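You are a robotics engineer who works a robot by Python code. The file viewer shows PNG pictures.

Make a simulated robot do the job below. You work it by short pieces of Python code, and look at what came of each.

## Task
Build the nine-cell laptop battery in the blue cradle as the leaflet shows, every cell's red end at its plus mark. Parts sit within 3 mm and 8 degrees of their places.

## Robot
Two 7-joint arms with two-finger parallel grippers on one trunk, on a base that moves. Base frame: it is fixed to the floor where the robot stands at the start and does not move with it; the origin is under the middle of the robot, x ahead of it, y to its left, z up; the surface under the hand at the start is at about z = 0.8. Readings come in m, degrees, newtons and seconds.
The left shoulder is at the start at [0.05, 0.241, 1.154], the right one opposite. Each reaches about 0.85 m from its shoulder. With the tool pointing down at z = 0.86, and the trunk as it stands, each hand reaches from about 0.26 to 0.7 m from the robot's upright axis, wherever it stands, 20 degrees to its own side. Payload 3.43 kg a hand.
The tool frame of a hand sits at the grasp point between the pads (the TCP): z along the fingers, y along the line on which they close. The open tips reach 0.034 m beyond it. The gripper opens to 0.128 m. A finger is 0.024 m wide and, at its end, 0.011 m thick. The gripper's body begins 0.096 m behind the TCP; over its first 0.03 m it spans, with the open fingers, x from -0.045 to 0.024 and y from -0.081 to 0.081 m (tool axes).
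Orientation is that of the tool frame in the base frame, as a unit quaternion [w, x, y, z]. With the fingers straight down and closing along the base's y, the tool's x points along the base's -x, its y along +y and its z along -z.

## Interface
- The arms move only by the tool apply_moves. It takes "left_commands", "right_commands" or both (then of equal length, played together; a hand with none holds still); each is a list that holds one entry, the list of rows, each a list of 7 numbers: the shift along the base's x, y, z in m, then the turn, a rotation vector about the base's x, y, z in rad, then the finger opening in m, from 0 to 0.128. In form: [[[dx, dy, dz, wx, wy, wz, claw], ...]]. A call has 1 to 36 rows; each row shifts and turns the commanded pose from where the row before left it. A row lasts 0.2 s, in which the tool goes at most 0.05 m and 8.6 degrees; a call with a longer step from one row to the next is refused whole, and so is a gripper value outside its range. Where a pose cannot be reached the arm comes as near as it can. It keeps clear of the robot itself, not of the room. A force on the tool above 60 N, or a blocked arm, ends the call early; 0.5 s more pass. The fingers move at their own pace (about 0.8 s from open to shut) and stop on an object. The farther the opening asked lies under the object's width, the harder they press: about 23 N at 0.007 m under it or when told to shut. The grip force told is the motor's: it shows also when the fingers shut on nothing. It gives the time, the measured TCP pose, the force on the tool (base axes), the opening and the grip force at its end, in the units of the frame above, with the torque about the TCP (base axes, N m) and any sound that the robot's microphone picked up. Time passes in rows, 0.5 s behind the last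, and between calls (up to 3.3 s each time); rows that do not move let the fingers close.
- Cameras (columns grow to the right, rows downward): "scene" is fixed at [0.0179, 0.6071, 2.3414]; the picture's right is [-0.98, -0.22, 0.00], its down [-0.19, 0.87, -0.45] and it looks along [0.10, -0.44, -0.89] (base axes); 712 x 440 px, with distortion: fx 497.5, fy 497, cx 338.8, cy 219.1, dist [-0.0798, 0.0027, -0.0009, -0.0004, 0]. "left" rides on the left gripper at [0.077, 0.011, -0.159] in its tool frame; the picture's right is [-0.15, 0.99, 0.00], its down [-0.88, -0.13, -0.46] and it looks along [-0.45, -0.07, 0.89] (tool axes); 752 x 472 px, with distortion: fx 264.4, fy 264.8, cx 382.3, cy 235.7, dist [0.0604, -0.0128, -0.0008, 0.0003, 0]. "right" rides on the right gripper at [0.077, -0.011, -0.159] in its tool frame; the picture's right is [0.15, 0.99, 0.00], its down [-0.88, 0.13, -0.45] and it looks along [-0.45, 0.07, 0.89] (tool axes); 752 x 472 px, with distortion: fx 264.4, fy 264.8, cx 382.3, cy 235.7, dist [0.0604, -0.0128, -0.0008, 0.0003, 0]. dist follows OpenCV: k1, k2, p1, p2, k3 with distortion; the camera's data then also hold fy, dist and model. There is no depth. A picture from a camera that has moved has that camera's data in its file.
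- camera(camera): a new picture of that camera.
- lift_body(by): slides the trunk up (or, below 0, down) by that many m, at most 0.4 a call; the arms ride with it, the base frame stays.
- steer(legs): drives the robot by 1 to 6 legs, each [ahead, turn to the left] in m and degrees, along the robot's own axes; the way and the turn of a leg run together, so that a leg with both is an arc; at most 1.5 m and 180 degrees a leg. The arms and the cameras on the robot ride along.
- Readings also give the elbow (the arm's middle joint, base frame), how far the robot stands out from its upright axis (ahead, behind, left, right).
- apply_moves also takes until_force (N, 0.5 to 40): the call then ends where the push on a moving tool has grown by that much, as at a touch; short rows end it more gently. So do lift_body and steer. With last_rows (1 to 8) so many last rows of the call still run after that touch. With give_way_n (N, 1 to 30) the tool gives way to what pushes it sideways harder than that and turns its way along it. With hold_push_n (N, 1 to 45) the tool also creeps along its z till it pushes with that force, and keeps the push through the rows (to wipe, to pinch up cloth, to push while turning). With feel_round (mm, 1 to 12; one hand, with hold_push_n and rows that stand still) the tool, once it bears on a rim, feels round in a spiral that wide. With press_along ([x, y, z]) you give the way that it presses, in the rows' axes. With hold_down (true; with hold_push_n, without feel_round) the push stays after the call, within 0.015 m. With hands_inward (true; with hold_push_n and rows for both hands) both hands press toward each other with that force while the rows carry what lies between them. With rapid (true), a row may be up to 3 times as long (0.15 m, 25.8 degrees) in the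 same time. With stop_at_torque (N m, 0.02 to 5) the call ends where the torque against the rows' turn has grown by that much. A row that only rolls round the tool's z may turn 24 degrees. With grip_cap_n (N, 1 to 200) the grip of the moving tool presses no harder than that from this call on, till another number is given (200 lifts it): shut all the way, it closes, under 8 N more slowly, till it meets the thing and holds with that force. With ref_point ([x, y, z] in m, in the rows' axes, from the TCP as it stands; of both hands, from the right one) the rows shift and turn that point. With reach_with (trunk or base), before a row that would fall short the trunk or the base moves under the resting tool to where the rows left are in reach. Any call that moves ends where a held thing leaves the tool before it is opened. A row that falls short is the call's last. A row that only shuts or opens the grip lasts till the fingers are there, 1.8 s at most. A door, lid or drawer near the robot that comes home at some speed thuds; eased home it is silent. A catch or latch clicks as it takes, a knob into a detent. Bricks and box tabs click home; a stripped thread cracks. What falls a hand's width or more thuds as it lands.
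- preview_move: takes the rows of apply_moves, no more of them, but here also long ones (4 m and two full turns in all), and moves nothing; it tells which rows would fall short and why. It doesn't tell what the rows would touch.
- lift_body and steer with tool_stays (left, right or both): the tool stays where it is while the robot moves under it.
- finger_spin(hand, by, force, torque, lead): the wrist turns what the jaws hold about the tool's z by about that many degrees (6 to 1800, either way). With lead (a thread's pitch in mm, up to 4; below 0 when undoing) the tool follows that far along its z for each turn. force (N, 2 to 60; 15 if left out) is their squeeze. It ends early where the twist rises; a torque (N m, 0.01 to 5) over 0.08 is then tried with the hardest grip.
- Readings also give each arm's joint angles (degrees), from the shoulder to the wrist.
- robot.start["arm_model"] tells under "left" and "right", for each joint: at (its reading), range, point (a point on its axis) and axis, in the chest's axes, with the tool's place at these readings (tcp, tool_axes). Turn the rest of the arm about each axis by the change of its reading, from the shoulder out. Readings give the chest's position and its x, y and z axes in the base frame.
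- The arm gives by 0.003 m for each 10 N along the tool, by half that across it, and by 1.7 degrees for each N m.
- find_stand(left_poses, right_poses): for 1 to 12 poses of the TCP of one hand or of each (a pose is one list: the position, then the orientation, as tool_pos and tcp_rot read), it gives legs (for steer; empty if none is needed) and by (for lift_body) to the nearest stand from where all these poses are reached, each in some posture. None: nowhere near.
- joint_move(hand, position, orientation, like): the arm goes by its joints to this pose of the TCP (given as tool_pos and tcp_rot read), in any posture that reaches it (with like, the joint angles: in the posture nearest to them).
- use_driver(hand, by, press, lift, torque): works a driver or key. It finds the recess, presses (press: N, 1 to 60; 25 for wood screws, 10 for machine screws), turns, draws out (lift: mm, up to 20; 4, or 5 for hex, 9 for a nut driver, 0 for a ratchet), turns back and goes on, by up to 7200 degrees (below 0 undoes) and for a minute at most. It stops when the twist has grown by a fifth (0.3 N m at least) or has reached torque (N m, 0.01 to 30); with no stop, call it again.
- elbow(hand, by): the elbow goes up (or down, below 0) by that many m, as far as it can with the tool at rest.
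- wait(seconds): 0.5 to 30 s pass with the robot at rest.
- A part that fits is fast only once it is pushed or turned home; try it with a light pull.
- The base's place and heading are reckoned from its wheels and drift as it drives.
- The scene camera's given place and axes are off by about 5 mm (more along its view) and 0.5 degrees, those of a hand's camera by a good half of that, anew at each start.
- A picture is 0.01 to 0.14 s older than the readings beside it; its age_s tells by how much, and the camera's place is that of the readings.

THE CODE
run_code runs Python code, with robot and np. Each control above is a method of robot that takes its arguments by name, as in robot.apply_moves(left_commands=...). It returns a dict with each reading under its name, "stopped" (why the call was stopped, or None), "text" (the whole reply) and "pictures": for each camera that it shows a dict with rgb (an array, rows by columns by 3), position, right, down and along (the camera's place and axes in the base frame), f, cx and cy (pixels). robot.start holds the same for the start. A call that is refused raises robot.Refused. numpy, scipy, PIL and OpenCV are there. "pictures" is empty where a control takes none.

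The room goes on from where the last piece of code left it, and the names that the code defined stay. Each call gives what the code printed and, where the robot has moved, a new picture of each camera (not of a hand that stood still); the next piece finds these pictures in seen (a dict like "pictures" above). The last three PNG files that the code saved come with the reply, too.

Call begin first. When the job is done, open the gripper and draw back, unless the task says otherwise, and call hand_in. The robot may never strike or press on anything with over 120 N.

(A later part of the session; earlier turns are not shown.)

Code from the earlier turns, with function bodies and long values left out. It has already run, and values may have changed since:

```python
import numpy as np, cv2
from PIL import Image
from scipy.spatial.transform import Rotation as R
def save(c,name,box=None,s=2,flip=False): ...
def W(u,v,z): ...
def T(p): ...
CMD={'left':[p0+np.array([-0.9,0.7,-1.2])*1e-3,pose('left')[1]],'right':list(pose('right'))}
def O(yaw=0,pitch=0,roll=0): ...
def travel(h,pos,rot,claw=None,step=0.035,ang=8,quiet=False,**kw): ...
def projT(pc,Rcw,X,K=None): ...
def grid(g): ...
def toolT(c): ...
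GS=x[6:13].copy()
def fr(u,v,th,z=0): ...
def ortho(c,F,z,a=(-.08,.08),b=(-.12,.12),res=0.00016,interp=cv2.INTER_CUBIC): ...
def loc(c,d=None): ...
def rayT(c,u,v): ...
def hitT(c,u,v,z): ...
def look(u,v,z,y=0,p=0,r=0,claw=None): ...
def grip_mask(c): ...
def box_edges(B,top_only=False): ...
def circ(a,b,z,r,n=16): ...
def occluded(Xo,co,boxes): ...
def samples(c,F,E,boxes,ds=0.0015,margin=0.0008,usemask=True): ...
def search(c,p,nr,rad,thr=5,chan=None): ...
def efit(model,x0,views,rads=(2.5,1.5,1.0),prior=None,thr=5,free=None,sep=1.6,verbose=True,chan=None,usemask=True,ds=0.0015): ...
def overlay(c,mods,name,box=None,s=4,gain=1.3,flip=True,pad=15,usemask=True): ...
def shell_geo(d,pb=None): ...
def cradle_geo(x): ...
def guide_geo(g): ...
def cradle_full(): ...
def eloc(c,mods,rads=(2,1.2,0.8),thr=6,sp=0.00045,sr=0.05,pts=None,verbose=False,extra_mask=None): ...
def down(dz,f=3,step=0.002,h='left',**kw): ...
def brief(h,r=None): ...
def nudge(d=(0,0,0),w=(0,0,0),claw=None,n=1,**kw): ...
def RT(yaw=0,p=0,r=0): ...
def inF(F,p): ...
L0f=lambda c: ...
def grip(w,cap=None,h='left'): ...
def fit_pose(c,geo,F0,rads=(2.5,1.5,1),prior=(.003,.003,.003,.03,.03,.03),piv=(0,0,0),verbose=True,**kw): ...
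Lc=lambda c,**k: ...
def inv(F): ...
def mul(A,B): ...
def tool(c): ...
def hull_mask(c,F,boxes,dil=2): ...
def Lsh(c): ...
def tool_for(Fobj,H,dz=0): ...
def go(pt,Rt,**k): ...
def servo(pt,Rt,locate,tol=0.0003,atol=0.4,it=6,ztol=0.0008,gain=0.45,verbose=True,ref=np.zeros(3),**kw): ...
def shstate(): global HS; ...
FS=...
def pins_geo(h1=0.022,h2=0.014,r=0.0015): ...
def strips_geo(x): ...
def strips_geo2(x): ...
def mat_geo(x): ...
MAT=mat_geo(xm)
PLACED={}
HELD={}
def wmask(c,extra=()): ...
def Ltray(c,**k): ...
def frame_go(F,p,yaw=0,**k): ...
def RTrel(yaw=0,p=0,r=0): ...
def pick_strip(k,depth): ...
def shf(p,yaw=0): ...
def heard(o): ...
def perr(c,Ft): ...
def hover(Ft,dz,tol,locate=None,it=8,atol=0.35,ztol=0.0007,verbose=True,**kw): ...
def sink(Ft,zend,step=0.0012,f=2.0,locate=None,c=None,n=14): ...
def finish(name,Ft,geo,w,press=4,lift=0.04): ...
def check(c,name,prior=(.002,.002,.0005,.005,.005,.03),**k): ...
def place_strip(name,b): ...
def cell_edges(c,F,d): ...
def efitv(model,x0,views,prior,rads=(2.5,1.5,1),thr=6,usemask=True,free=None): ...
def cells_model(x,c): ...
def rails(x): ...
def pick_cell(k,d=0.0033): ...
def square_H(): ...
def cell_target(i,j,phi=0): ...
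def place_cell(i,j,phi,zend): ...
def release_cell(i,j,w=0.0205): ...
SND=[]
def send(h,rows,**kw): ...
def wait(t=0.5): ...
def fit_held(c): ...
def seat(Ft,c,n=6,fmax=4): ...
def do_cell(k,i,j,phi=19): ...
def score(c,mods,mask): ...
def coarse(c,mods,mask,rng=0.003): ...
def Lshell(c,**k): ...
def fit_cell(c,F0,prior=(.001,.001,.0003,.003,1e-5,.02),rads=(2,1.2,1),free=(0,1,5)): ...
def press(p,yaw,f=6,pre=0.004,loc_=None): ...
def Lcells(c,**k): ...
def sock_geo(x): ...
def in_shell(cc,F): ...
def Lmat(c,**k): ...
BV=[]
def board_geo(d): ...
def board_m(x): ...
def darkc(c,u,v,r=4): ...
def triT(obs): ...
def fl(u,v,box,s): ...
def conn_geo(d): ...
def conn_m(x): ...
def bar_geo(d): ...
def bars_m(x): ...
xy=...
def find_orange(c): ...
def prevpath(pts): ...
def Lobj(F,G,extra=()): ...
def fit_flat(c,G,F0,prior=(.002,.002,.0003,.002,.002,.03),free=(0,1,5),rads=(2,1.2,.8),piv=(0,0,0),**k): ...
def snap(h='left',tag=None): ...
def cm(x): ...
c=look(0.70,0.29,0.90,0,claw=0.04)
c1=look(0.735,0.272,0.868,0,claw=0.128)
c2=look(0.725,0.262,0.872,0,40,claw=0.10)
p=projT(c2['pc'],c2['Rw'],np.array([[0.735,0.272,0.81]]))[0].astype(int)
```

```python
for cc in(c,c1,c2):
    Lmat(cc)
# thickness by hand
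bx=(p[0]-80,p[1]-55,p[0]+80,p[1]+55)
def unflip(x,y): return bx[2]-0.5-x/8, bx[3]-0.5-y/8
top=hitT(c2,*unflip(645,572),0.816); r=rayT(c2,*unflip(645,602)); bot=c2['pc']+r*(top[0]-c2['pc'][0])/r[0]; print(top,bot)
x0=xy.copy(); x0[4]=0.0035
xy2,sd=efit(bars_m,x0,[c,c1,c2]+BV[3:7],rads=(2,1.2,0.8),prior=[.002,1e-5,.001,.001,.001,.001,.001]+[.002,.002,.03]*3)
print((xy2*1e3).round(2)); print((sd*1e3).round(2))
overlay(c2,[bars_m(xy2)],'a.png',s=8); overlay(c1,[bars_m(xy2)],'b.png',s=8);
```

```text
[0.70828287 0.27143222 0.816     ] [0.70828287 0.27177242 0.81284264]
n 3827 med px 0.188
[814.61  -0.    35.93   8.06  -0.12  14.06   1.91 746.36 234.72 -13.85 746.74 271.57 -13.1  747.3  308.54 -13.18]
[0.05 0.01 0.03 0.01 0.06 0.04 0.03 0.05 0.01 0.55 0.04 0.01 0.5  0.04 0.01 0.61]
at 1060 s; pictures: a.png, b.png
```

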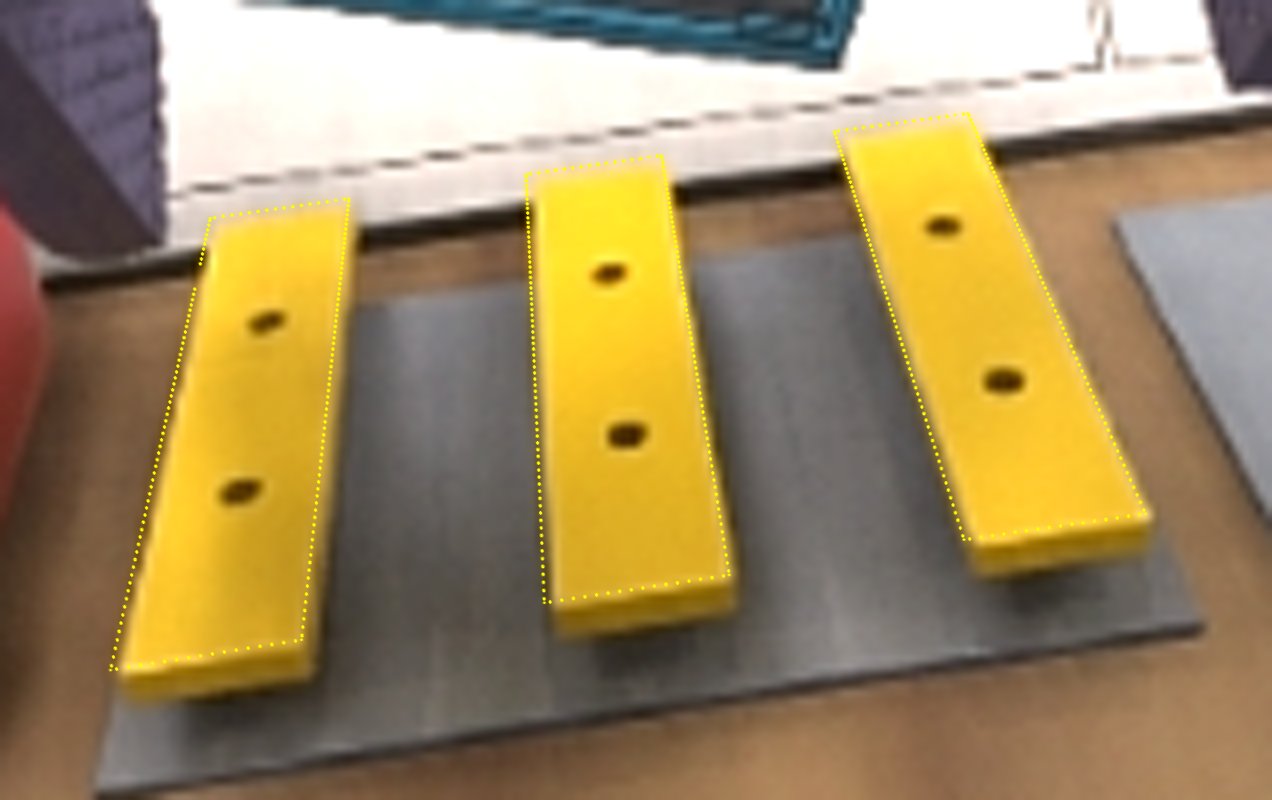

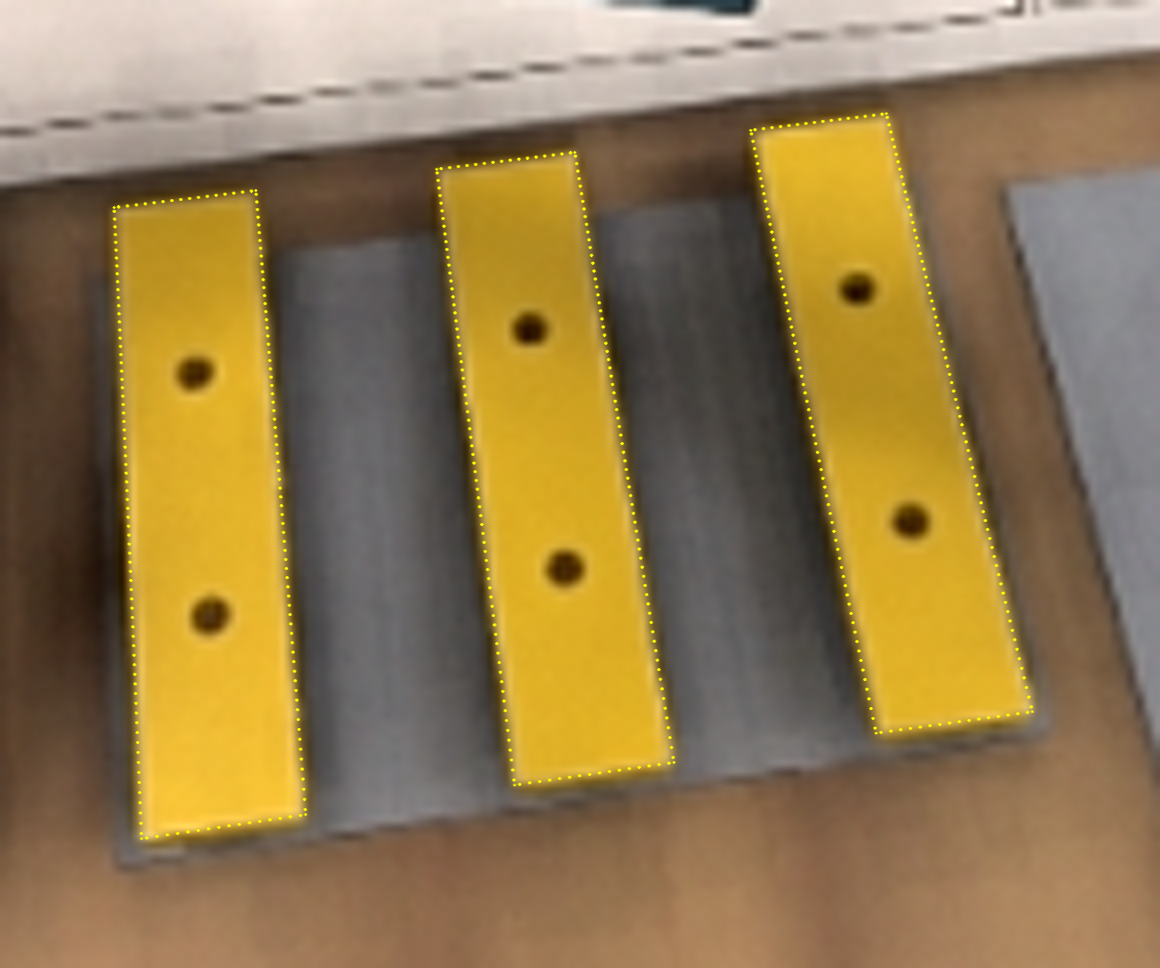

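```python
def hole(c,X,rad=4.2,it=3):
    p=projT(c['pc'],c['Rw'],np.array([X]))[0]; im=c['rgb'].astype(float)[...,:2].mean(-1)
    for _ in range(it):
        x0,y0=np.round(p).astype(int); yy,xx=np.mgrid[y0-8:y0+9,x0-8:x0+9]; g=im[yy,xx]; r=np.hypot(xx-p[0],yy-p[1])
        bg=np.median(g[(r>rad)&(r<rad+1.5)]); w=np.clip(bg*0.92-g,0,None)*(r<rad)
        if w.sum()<20: return None
        p=np.array([(w*xx).sum(),(w*yy).sum()])/w.sum()
    return p
VB=[c,c1,c2]+BV[3:7]
HO={}
for k in range(3):
    F=fr(xy2[7+3*k],xy2[8+3*k],xy2[9+3*k],0.8146)
    for s in(-1,1):
        X=inF(F,[s*0.01406,0,0]); ob=[]
        for cc in VB:
            q=projT(cc['pc'],cc['Rw'],np.array([X]))[0].round().astype(int)
            if grip_mask(cc)[q[1]-5:q[1]+6,q[0]-5:q[0]+6].any(): continue
            h=hole(cc,X)
            if h is not None: ob.append((cc,*h))
        P=triT(ob); HO[k,s]=P
        print(k,s,len(ob),(P*1e3).round(2),[np.round(projT(o[0]['pc'],o[0]['Rw'],P[None])[0]-o[1:],1).tolist() for o in ob])
for k in range(3): print(np.linalg.norm(HO[k,1]-HO[k,-1]), (HO[k,1]+HO[k,-1])/2)
```

```text
0 -1 5 [732.21 234.7  814.18] [[0.1, -0.1], [0.5, 0.2], [-0.4, 0.6], [0.2, -0.2], [0.5, -0.5]]
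0 1 6 [760.29 234.3  814.12] [[0.0, 0.1], [0.3, 0.2], [-0.4, 0.5], [0.1, -0.5], [0.3, 0.0], [0.3, -0.5]]
1 -1 7 [733.25 271.7  814.12] [[-0.5, -2.0], [0.1, 0.6], [0.7, 0.6], [-0.6, 1.1], [0.1, -0.3], [0.4, 0.4], [-0.2, -0.3]]
1 1 7 [761.31 271.33 814.01] [[-0.4, -1.9], [0.0, 0.3], [0.6, 0.5], [-0.5, 1.2], [0.1, -0.1], [0.4, 0.3], [-0.2, -0.3]]
2 -1 6 [733.23 308.71 814.27] [[-0.2, -0.0], [0.8, 0.2], [-0.7, 0.9], [0.0, -0.4], [0.3, 0.0], [0.3, -0.4]]
2 1 5 [761.67 308.37 813.72] [[-0.3, 0.2], [0.4, 0.2], [-0.0, -0.3], [0.3, -0.0], [-0.1, -0.5]]
0.0280837254137972 [0.74625106 0.23449634 0.81415215]
0.02805672131656242 [0.74727923 0.27151541 0.81406764]
0.028445070443614443 [0.74744638 0.30853845 0.81399366]
at 1060 s; pictures: none, as the robot has not moved
```

```python
def tray_m(x): 
    F=fr(0.75,x[0],x[2],x[1]); return F,[((-0.03,0,0),(0.02,0,0))],[]
im=ortho(c1,fr(0.747,0.31,0,0),0.829,a=(-.06,.06),b=(-.02,.06),res=0.00015)
im2=ortho(c2,fr(0.747,0.31,0,0),0.829,a=(-.06,.06),b=(-.02,.06),res=0.00015)
im3=ortho(BV[4],fr(0.747,0.31,0,0),0.829,a=(-.06,.06),b=(-.02,.06),res=0.00015)
o=np.hstack([im,im2,im3]).copy()
for k in range(3):
    for v in(0.33,0.34):
        x=int(k*im.shape[1]+(0.37-v)/0.00015); o[::4,x]=255
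Image.fromarray(o).save('a.png')
# finger side in tool frame
t=toolT(c1); Ft_=(t[0],t[1]@np.array([[0,0,-1],[0,1,0],[1,0,0.]]))  # a = tool z, b = tool y, z = -tool x
ims=[]
for xx in(0.008,0.012):
    im=ortho(loc(dict(c1)),Ft_,-xx,a=(-.03,.045),b=(.055,.10),res=0.0001).copy()
    for b in(0.064,0.075,0.08): im[::4,int((0.10-b)/0.0001)]=255
    for a in(0.033,0.013): im[int((0.045-a)/0.0001),::4]=255
    ims.append(im)
Image.fromarray(np.clip(np.hstack(ims)*1.6,0,255).astype(np.uint8)).save('b.png')
```

```text
at 1060 s; pictures: a.png, b.png
```

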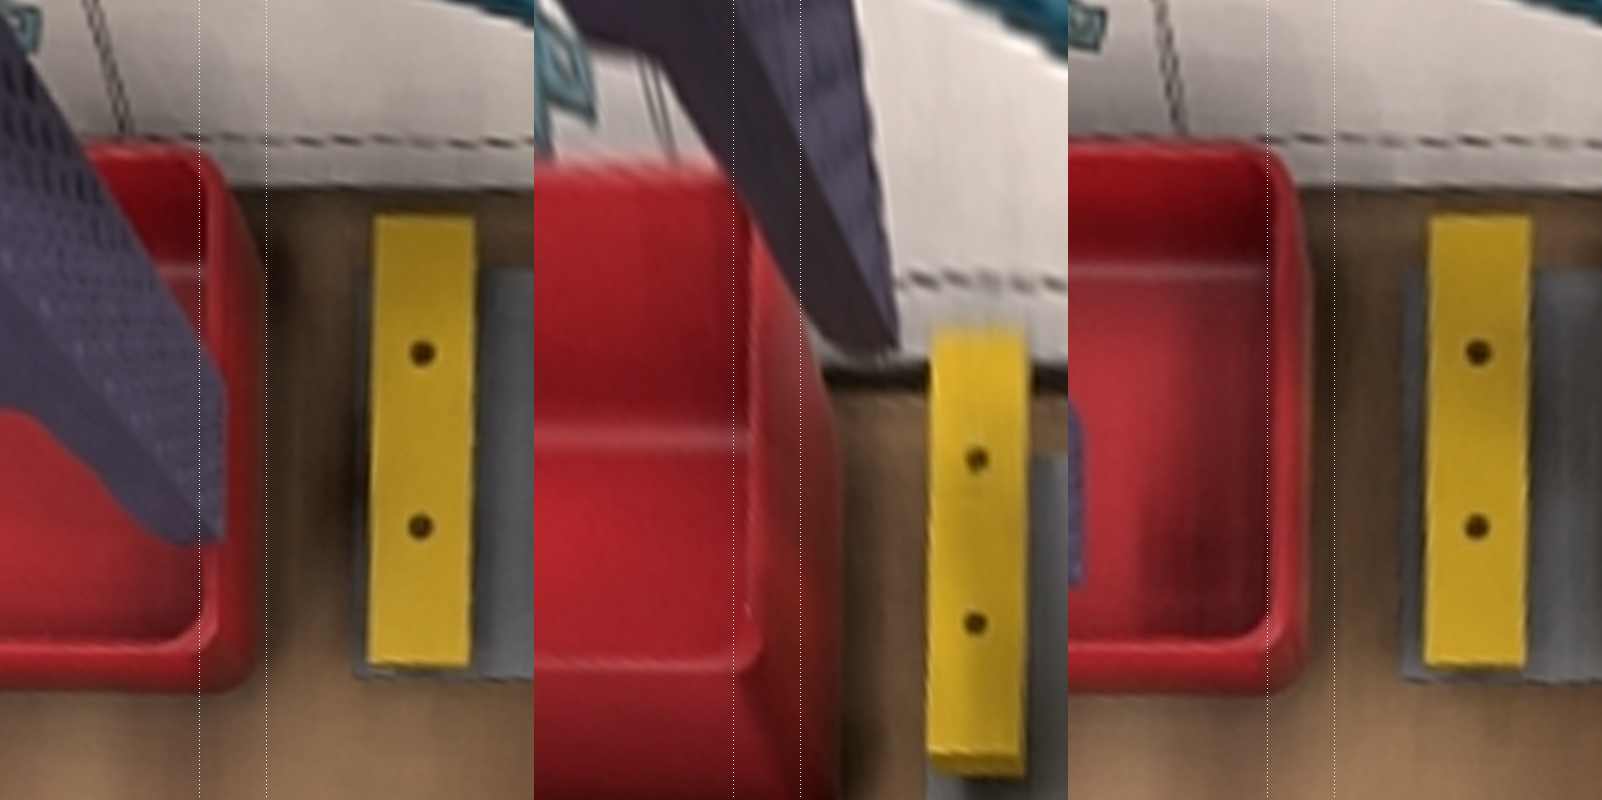

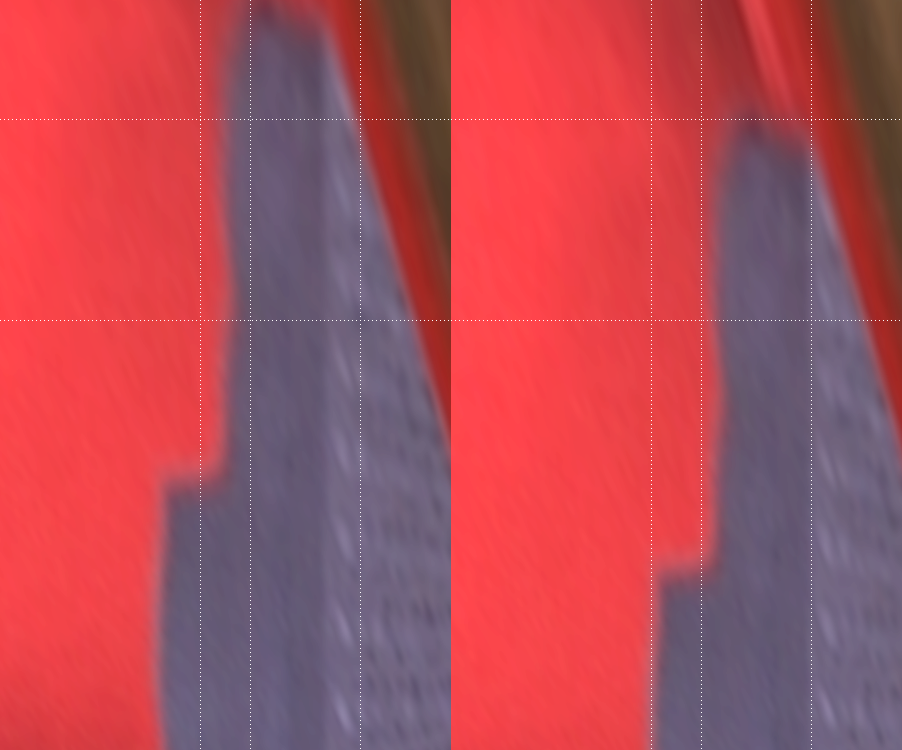

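```python
travel('left',W(0.66,0.28,0.90),O(0),claw=0.06)
PN=[]
for j in(-1,0,1):
    pg=inF(FS,[0,j*GS[5]+0.0246,0.017+0.033+0.012])
    go(pg+[0,0,0.012],FS[1]@RTrel(0),claw=0.05,quiet=True)
    go(pg,FS[1]@RTrel(0),claw=0.05)
    cc=Lshell(loc(snap()),verbose=True); cc['keep']=1; PN.append(cc)
ims=[]
for j,cc in zip((-1,0,1),PN):
    b0=j*GS[5]+0.0246
    im=ortho(cc,FS,0.0212,a=(-.03,.03),b=(b0-.015,b0+.015),res=0.00006).copy()
    for a in(-.01394,.01394):
        cv2.circle(im,(250,int((0.03-a)/0.00006)),32,(255,255,0),1,cv2.LINE_AA)
    ims.append(im)
Image.fromarray(np.clip(np.hstack(ims)*1.5,0,255).astype(np.uint8)).save('a.png')
```

```text
l t 1061.3 uvz [662.3 278.9 900.3] err [ 2.3 -1.1  0.3] ypr [-0.2  0.1 -0.1] F [-0.5 -0.9  0.4] w 0.0637 gf 0.1  
l t 1063.7 uvz [506.6 322.9 873. ] err [ 0.8 -0.9 -0.4] ypr [-1.   0.4 -0.3] F [ 0.5 -0.8  0.3] w 0.0494 gf 0.1  
loc n 1156 med 0.18 d [ 0.36  0.82 -0.93] [-0.02 -0.03  0.01] tcp [506.58 324.13 871.2 ] ypr [-1.11  0.34 -0.23]
l t 1066.1 uvz [509.2 392.  871.9] err [ 2.5 -1.9 -1.6] ypr [-1.1  0.3 -0.4] F [-0.6 -0.  -0.1] w 0.0494 gf 0.1  
loc n 1161 med 0.18 d [ 0.64  0.58 -0.79] [ 0.02 -0.02 -0.02] tcp [509.01 393.17 872.11] ypr [-1.1   0.35 -0.24]
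l t 1068.2 uvz [508.9 460.5 872. ] err [ 1.2 -3.6 -1.6] ypr [-1.1  0.3 -0.3] F [-0.9  0.6  0.3] w 0.0494 gf 0.0  
loc n 1157 med 0.18 d [ 1.34  0.25 -0.59] [ 0.03 -0.03 -0.03] tcp [510.77 461.19 871.61] ypr [-1.12  0.28 -0.25]
at 1069 s; pictures: scene, left, a.png
```

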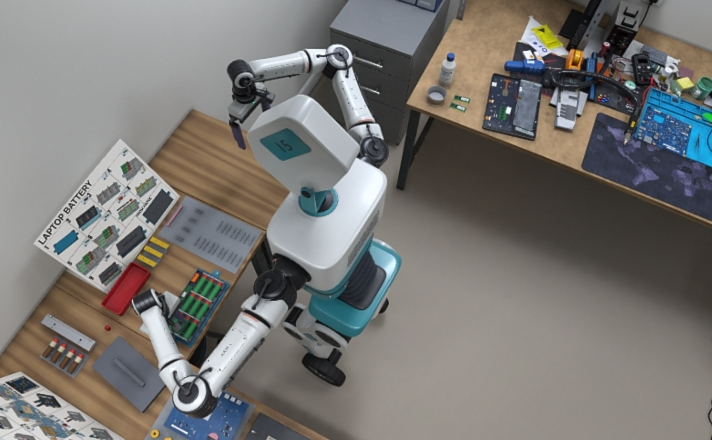

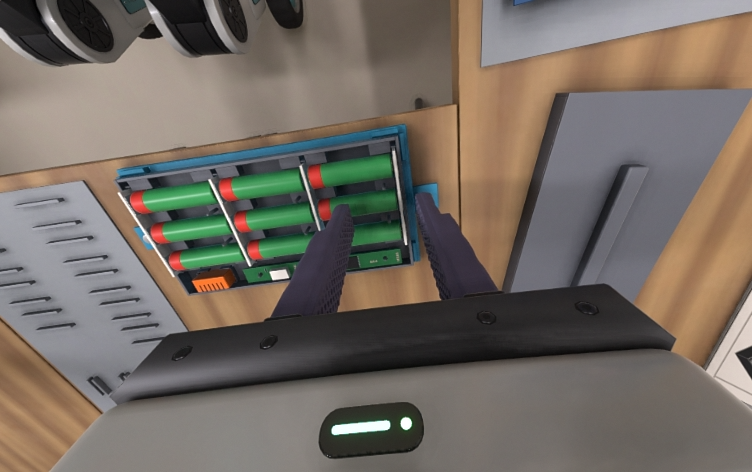

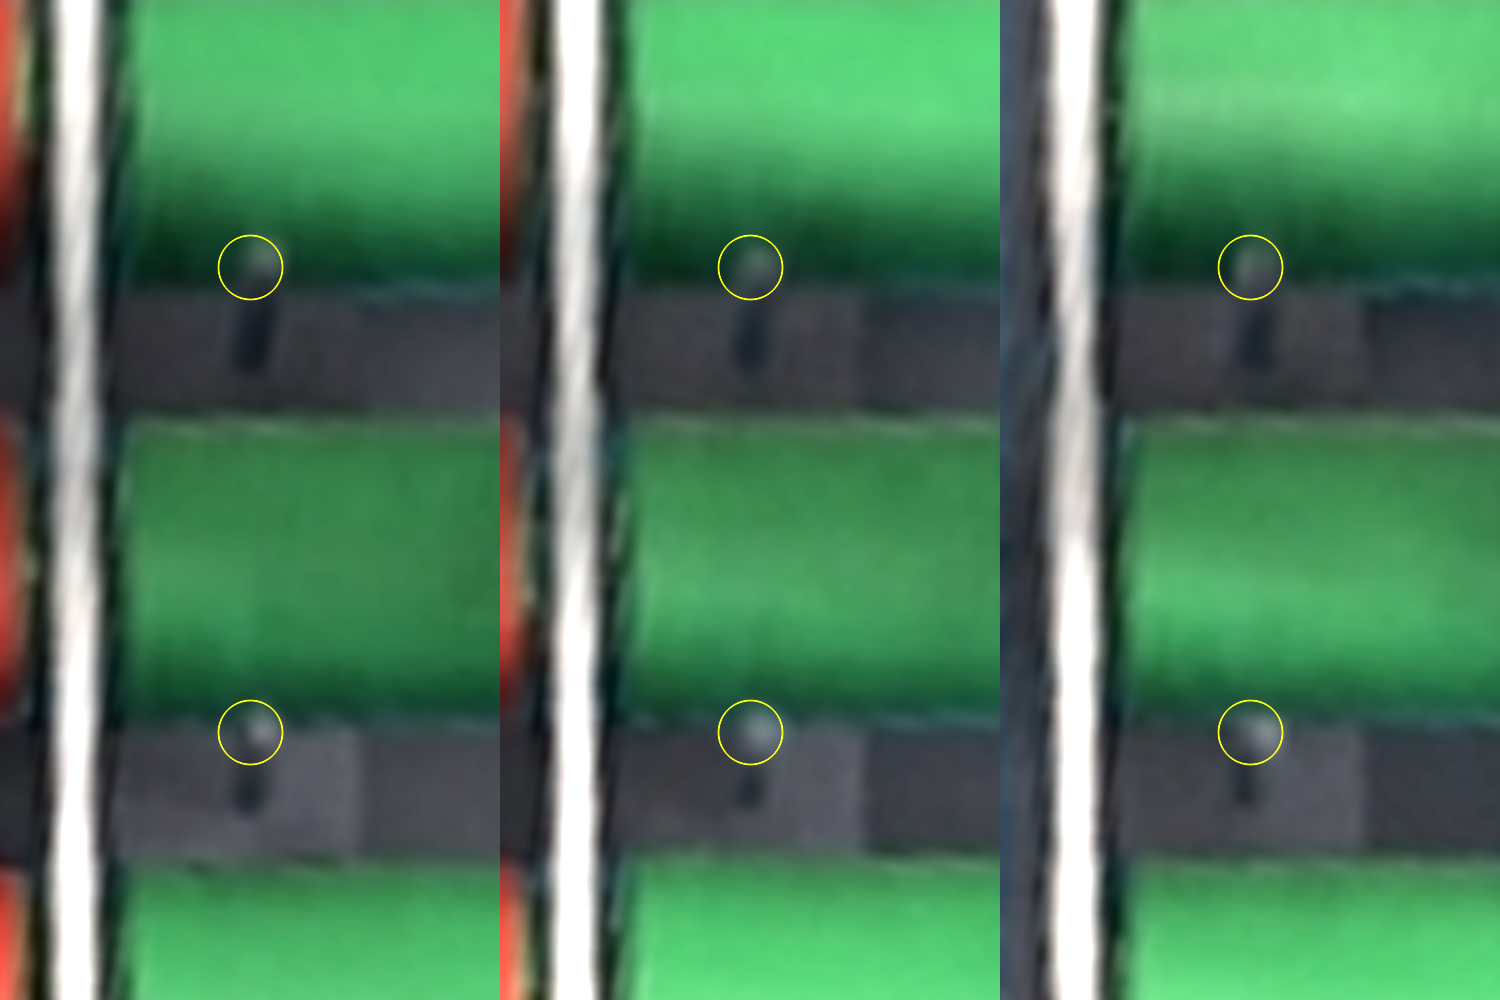

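```python
PB=0.02435
BT=0.0032
def barG():
    B=(-.03585,.03585,-.008,.008,-BT,0)
    return box_edges(B,True)+circ(.01403,0,0,.0019,10)+circ(-.01403,0,0,.0019,10),[B]
GB=barG()
FB=[fr(*((HO[k,1]+HO[k,-1])/2)[:2],-0.0133,0.8141) for k in range(3)]
FB[1][0][0]=0.7468; FB[2][0][0]=0.7473
LEFT=[0,1,2]
def Lbars(c,**k):
    loc(c); m=np.zeros((472,752),np.uint8); mods=[MAT]+[(FB[i],*GB) for i in LEFT]
    coarse(c,mods,m); return eloc(c,mods,rads=(1.2,0.8),**k)
def bar_pre(k,w=0.024):
    F=FB[k]; Rg=F[1]@RTrel(0); pg=F[0]+[0,0,0.033]
    p0=T(CMD['left'][0]); 
    if p0[2]<0.895: nudge([0,0,0.90-p0[2]],n=2)
    go(pg+[-0.003,0,0.055],Rg,claw=w,quiet=True); go(pg+[0,0,0.012],Rg,claw=w)
    c=servo(pg+[0,0,0.006],Rg,Lbars,tol=[0.001,0.0006],ztol=0.001,it=6)
    for s in(-1,1):
        X=inF(F,[s*0.01403,0,0]); h=hole(c,X); print(' hole off',((hitT(c,*h,F[0][2])-X)*1e3).round(2))
    overlay(c,[(F,*GB)],'a.png',s=8,pad=40)
    return c
c=bar_pre(0)
```

```text
l t 1072.9 uvz [745.3 233.3 857.8] err [-1.  -1.2 -1.3] ypr [-1.1  0.1 -0.1] F [-1.2  0.1 -0.4] w 0.0235 gf 0.0  
 servo 2 [-0.34  0.18 -0.58] [0.21 0.29 0.35] True
 hole off [ 0.06 -0.14  0.  ]
 hole off [-0.02 -0.04  0.  ]
at 1074 s; pictures: scene, left, a.png
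```

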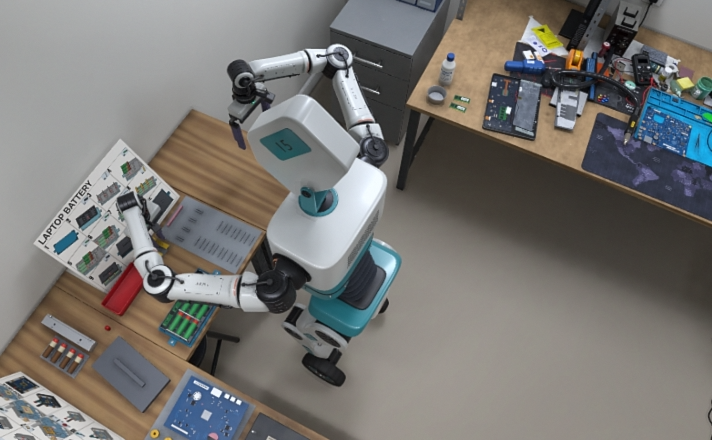

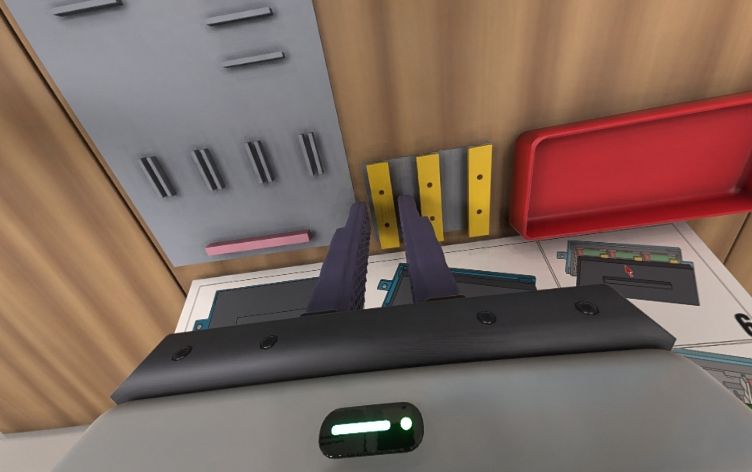

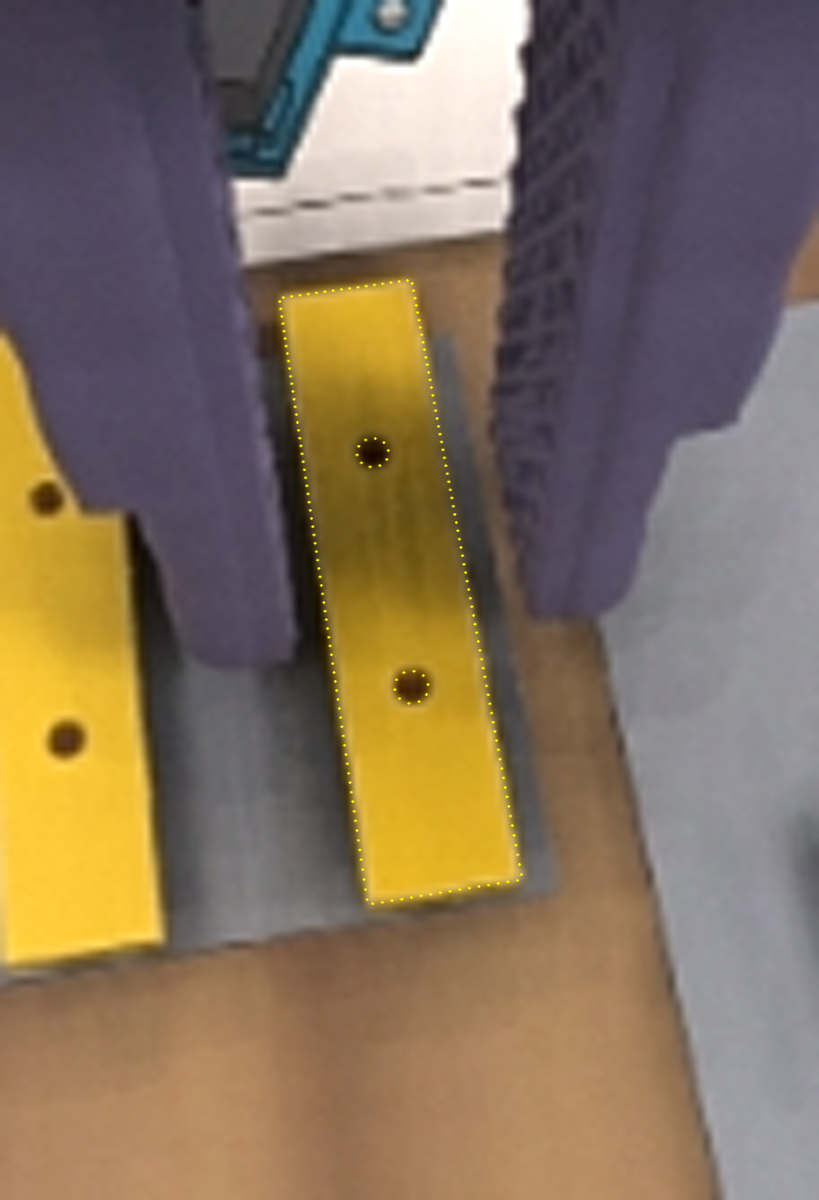

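```python
def bar_inhand(c,H0,free=(0,1,5)):
    loc(c); t=toolT(c); F0=mul(t,H0)
    F=fit_flat(c,GB,F0,prior=(.002,.001,.001,.05,.05,.03),free=free,chan=lambda im:(im[...,0]+im[...,1])/2-im[...,2])
    H=mul(inv(t),F); print('  H',(H[0]*1e3).round(2),np.degrees(R.from_matrix(H[1]@RTrel(0)).as_rotvec()).round(2))
    for s in(-1,1):
        X=inF(F,[s*0.01403,0,0]); h=hole(c,X)
        if h is not None:
            r=rayT(c,*h); n=F[1][:,2]; P=c['pc']+r*((F[0]-c['pc'])@n)/(r@n); print('   hole off',((P-X)*1e3).round(2))
    return H
def bar_pick(k,depth=0.0043):
    F=FB[k]; Rg=F[1]@RTrel(0); pg=F[0]+[0,0,0.033-depth]
    c=Lbars(loc(snap())); down(c['pt'][2]-pg[2]-0.0008,2.5,0.002)
    c=servo(pg,Rg,Lbars,tol=[0.001,0.0005],ztol=0.0004,atol=0.35,it=6,until_force=3)
    grip(0.0175,cap=14); grip(0.0)
    c=Lbars(loc(snap())); H0=mul(inv(tool(c)),F); print('  H0',(H0[0]*1e3).round(2),np.degrees(R.from_matrix(H0[1]@RTrel(0)).as_rotvec()).round(2))
    nudge([0,0,0.006],n=2); nudge([0,0,0.03],n=2); brief('left'); LEFT.remove(k)
    c=loc(snap()); H=bar_inhand(c,H0); HELD.update(H=H,B=GB[1])
    overlay(c,[(mul(toolT(c),H),*GB)],'a.png',s=8,pad=25)
    return c
c=bar_pick(0)
```

```text
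l t 1076.6 uvz [748.5 232.7 845.3] err [ 0.6 -2.1 -0.6] ypr [-1.1  0.2 -0.1] F [0.1 0.  0.1] w 0.0235 gf 0.1  
 servo 7 [0.24 0.33 0.33] [ 0.21  0.26 -0.15] True
l t 1084.0 uvz [747.  234.5 844.3] err [ 1.6 -1.4  0.3] ypr [-0.7  0.2 -0.1] F [-0.   0.2 -0.1] w 0.0176 gf 0.1  
l t 1085.5 uvz [747.  234.5 844.3] err [ 1.6 -1.4  0.3] ypr [-0.7  0.2 -0.1] F [-0.2 -0.4  0.6] w 0.0153 gf 13.9  
  H0 [-0.05  0.44 28.44] [-0.2   0.27  0.16]
l t 1087.5 uvz [746.7 231.9 879.2] err [ 1.3 -4.  -0.8] ypr [-0.7  0.3 -0.2] F [0.2 0.  0. ] w 0.0153 gf 13.6  
  fit d [-0.48 -0.71  0.  ] [0.   0.   0.08] sd [0.07 0.05 0.  ] [0.  0.  0.1]
  H [ 0.43 -0.28 28.44] [-0.2   0.27  0.08]
   hole off [ 0.83 -0.34 -0.  ]
   hole off [-0.19 -0.16 -0.  ]
at 1088 s; pictures: scene, left, a.png
```

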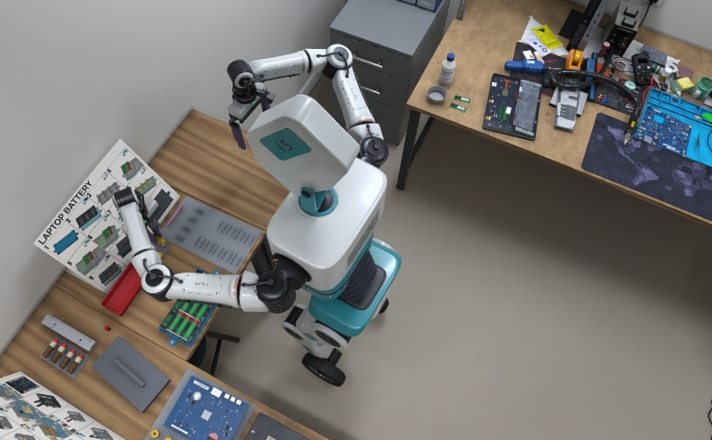

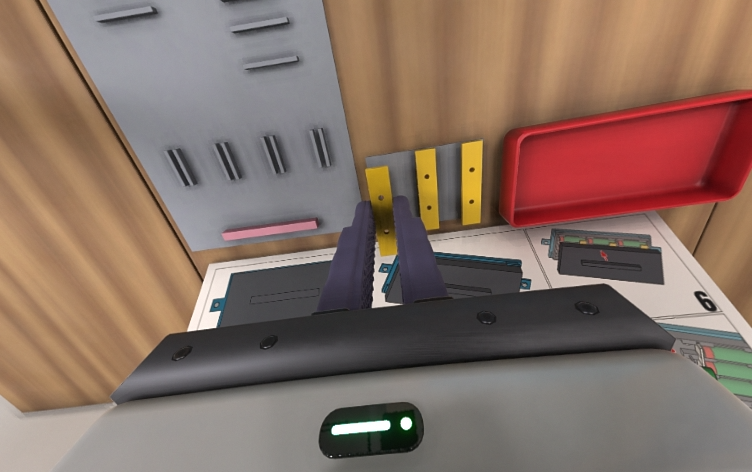

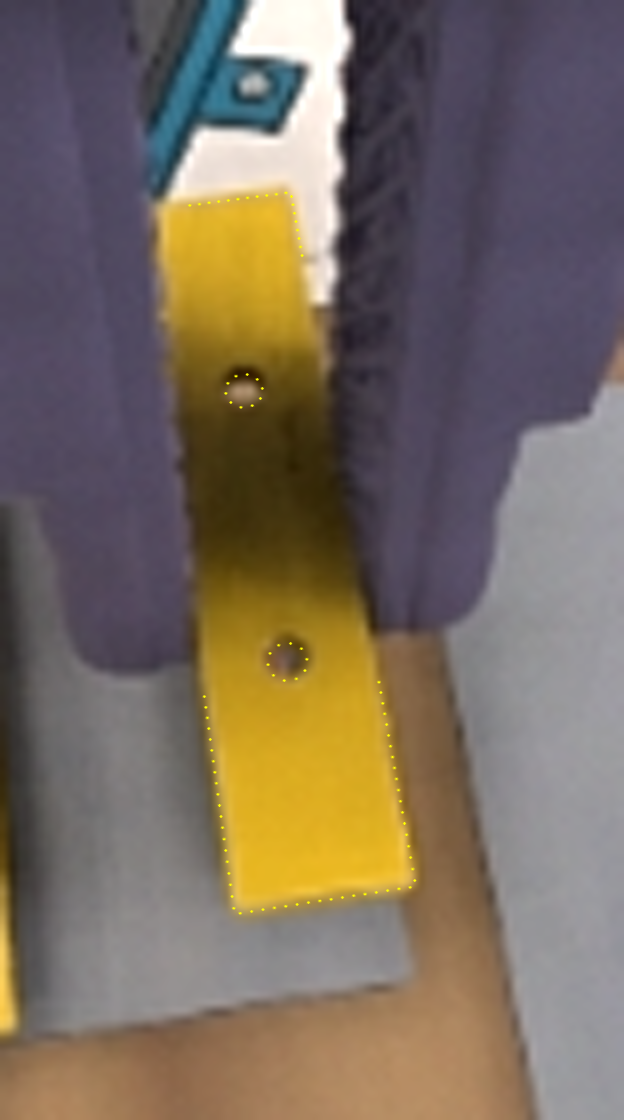

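```python
ha,hb=.03585,.008
GBH=([((-ha,-hb,-BT),(-ha,hb,-BT)),((ha,-hb,0),(ha,hb,0)),((-ha,-hb,0),(ha,-hb,0)),((-ha,hb,0),(ha,hb,0))],[])
YC=lambda im:(im[...,0]+im[...,1])/2-im[...,2]
def bar_inhand(c,H0,free=(0,1,5)):
    cc=loc(dict(c)); t=toolT(cc); F0=mul(t,H0)
    F=fit_flat(cc,GBH,F0,prior=(.002,.001,.001,.05,.05,.03),free=free,chan=YC)
    H=mul(inv(t),F); print('  H',(H[0]*1e3).round(2),np.degrees(R.from_matrix(H[1]@RTrel(0)).as_rotvec()).round(2))
    return H
H=bar_inhand(c,HELD['H']); HELD['H']=H
def bar_target(j): return shf([0,j*GS[5]+PB,0.0172+BT])
def bar_carry(j):
    Ft=bar_target(j); t=tool_for(Ft,HELD['H'],0.03)
    p0=T(CMD['left'][0]); travel('left',W(p0[0]-0.01,p0[1],0.90),O(0),quiet=True)
    go(t[0]+[0,0,0.015],t[1],quiet=True); go(t[0]-[0,0,0.015],t[1])
    c=Lshell(loc(snap())); HELD['H']=bar_inhand(c,HELD['H'])
    c=hover(Ft,0.0065,0.0003,it=10,atol=0.35,ztol=0.001)
    return Ft,c
def bar_show(c,Ft,name='a.png'):
    F=mul(tool(c),HELD['H']); pins=(Ft,circ(.01394,0,0.0008,.0012,10)+circ(-.01394,0,0.0008,.0012,10),[])
    return overlay(c,[(F,*GB),pins],name,s=10,pad=20,gain=1.5)
Ft,c=bar_carry(1); bar_show(c,Ft)
```

```text
fit d [ 0.59 -0.    0.  ] [ 0.  0. -0.] sd [0.06 0.05 0.  ] [0.  0.  0.1]
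  H [-0.16 -0.28 28.45] [-0.2   0.27  0.09]
l t 1091.8 uvz [508.2 461.5 874.9] err [ 0.8 -2.7 -0.5] ypr [-0.7  0.6 -0.2] F [0.5 0.2 0. ] w 0.0153 gf 13.5  
  fit d [ 0.18 -0.09  0.  ] [ 0.   0.  -0.2] sd [0.06 0.05 0.  ] [0.  0.  0.1]
  H [-0.34 -0.37 28.45] [-0.2   0.27  0.29]
 servo 4 [-0.01 -0.25  0.35] [0.31 0.06 0.11] True
at 1096 s; pictures: scene, left, a.png
```

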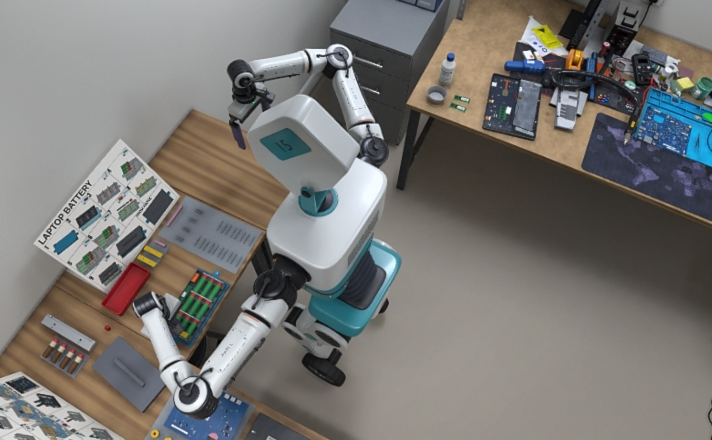

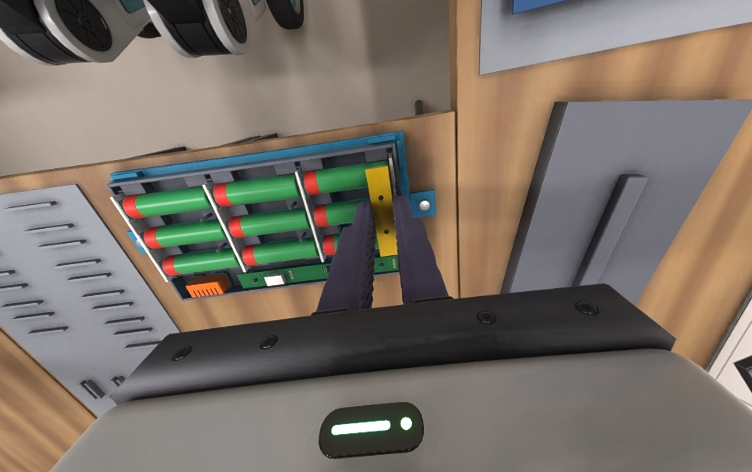

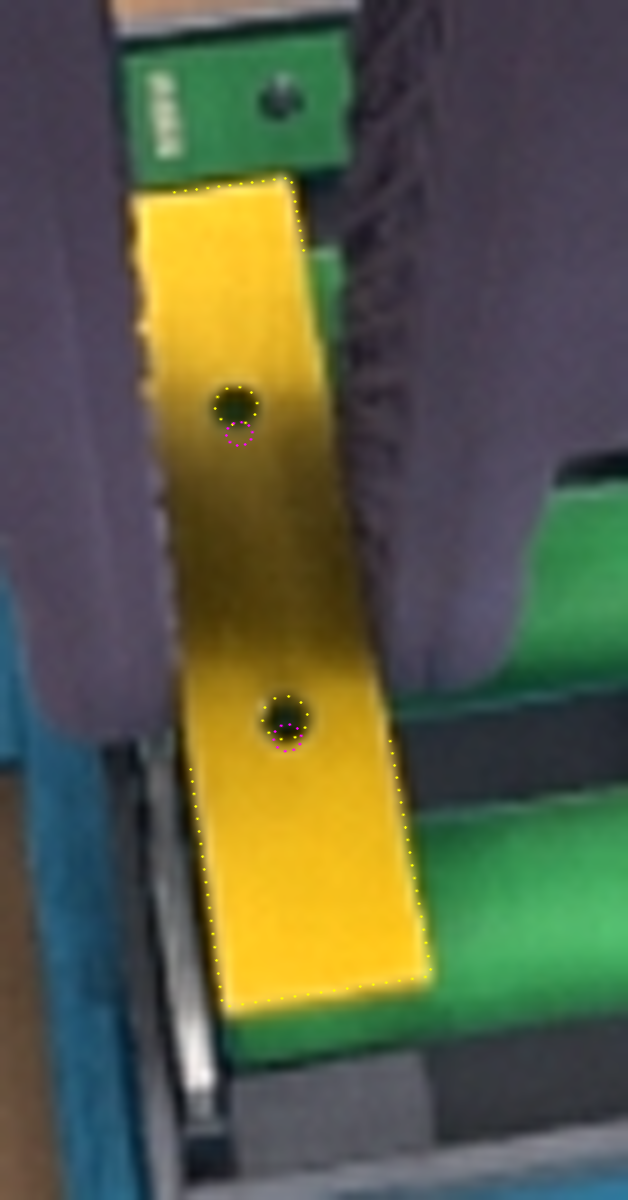

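```python
SND.clear()
c,ok=sink(Ft,0.0017,step=0.001,f=1.5,c=c)
print(ok,SND); bar_show(c,Ft); bar_inhand(c,HELD['H'])
```

```text
sink [0.99 0.58 5.15] [-0.27  0.03 -0.16] F [-0.2  0.   0.4]  
  sink [-0.04  0.26  5.14] [-0.28 -0.04 -0.13] F [ 0.1 -0.1 -0.1]  
  sink [0.09 0.17 3.51] [-0.33 -0.03 -0.17] F [-0.1 -0.4 -0. ]  
  sink [0.23 0.06 2.73] [-0.32 -0.07 -0.16] F [0.1 0.  0.6]  
  sink [ 0.35 -0.07  1.79] [-0.3  -0.02 -0.14] F [ 0.2 -0.8  0. ]  
True []
  fit d [0.1 0.  0. ] [0.   0.   0.04] sd [0.06 0.05 0.  ] [0.  0.  0.1]
  H [-0.43 -0.37 28.45] [-0.2   0.27  0.25]
at 1101 s; pictures: scene, left, a.png
```

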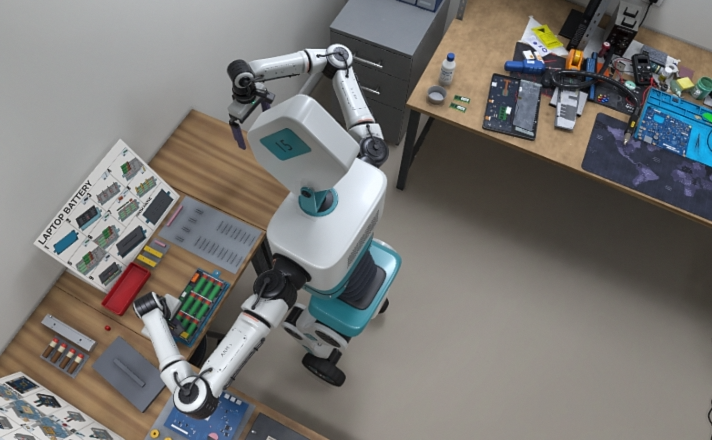

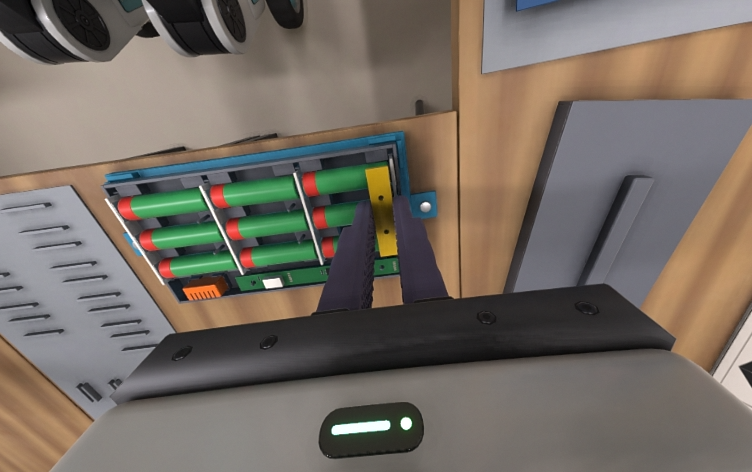

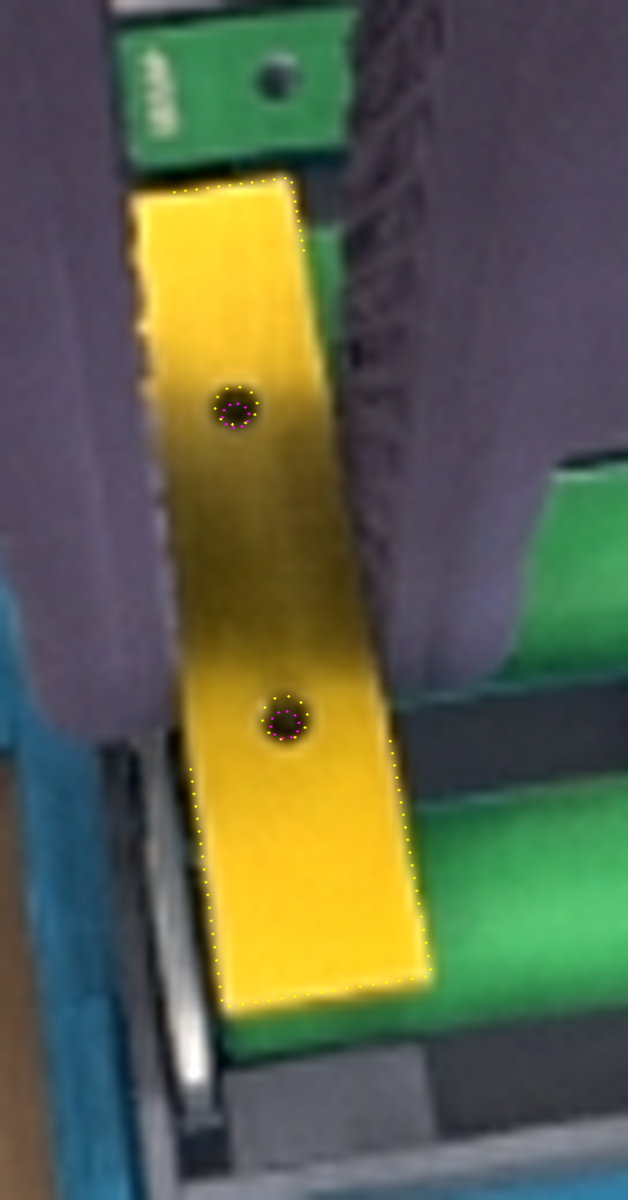

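```python
def bar_release(Ft,name):
    grip(0.0195); nudge([0,0,0.004],n=2); nudge([0,0,0.012],n=2,claw=0.03); nudge(claw=0.03,n=2)
    HELD.clear(); PLACED[name]=(Ft,*GB); c=Lshell(loc(snap()))
    F=fit_flat(c,GBH,Ft,prior=(.002,.002,.001,.05,.05,.03),free=(0,1,5),chan=YC)
    bar_show2(c,Ft); return c
def bar_show2(c,Ft,name='a.png'):
    im=overlay(c,[(Ft,*GB)],None,s=10,pad=20,gain=1.5); im0=overlay(c,[(Ft,GB[0][:4],GB[1])],None,s=10,pad=20,gain=1.5)
    Image.fromarray(np.hstack([im,im0])).save(name)
c=bar_release(Ft,'y1'); print(SND)
```

```text
l t 1102.6 uvz [505.9 464.8 862.4] err [ 1.7 -2.3 -1.1] ypr [-0.6  0.2 -0.6] F [-0.4 -0.2 -0.1] w 0.0193 gf 0.0  
  fit d [ 0.44 -0.14  0.  ] [0.   0.   0.28] sd [0.06 0.02 0.  ] [0.   0.   0.07]
[]
at 1105 s; pictures: scene, left, a.png
```

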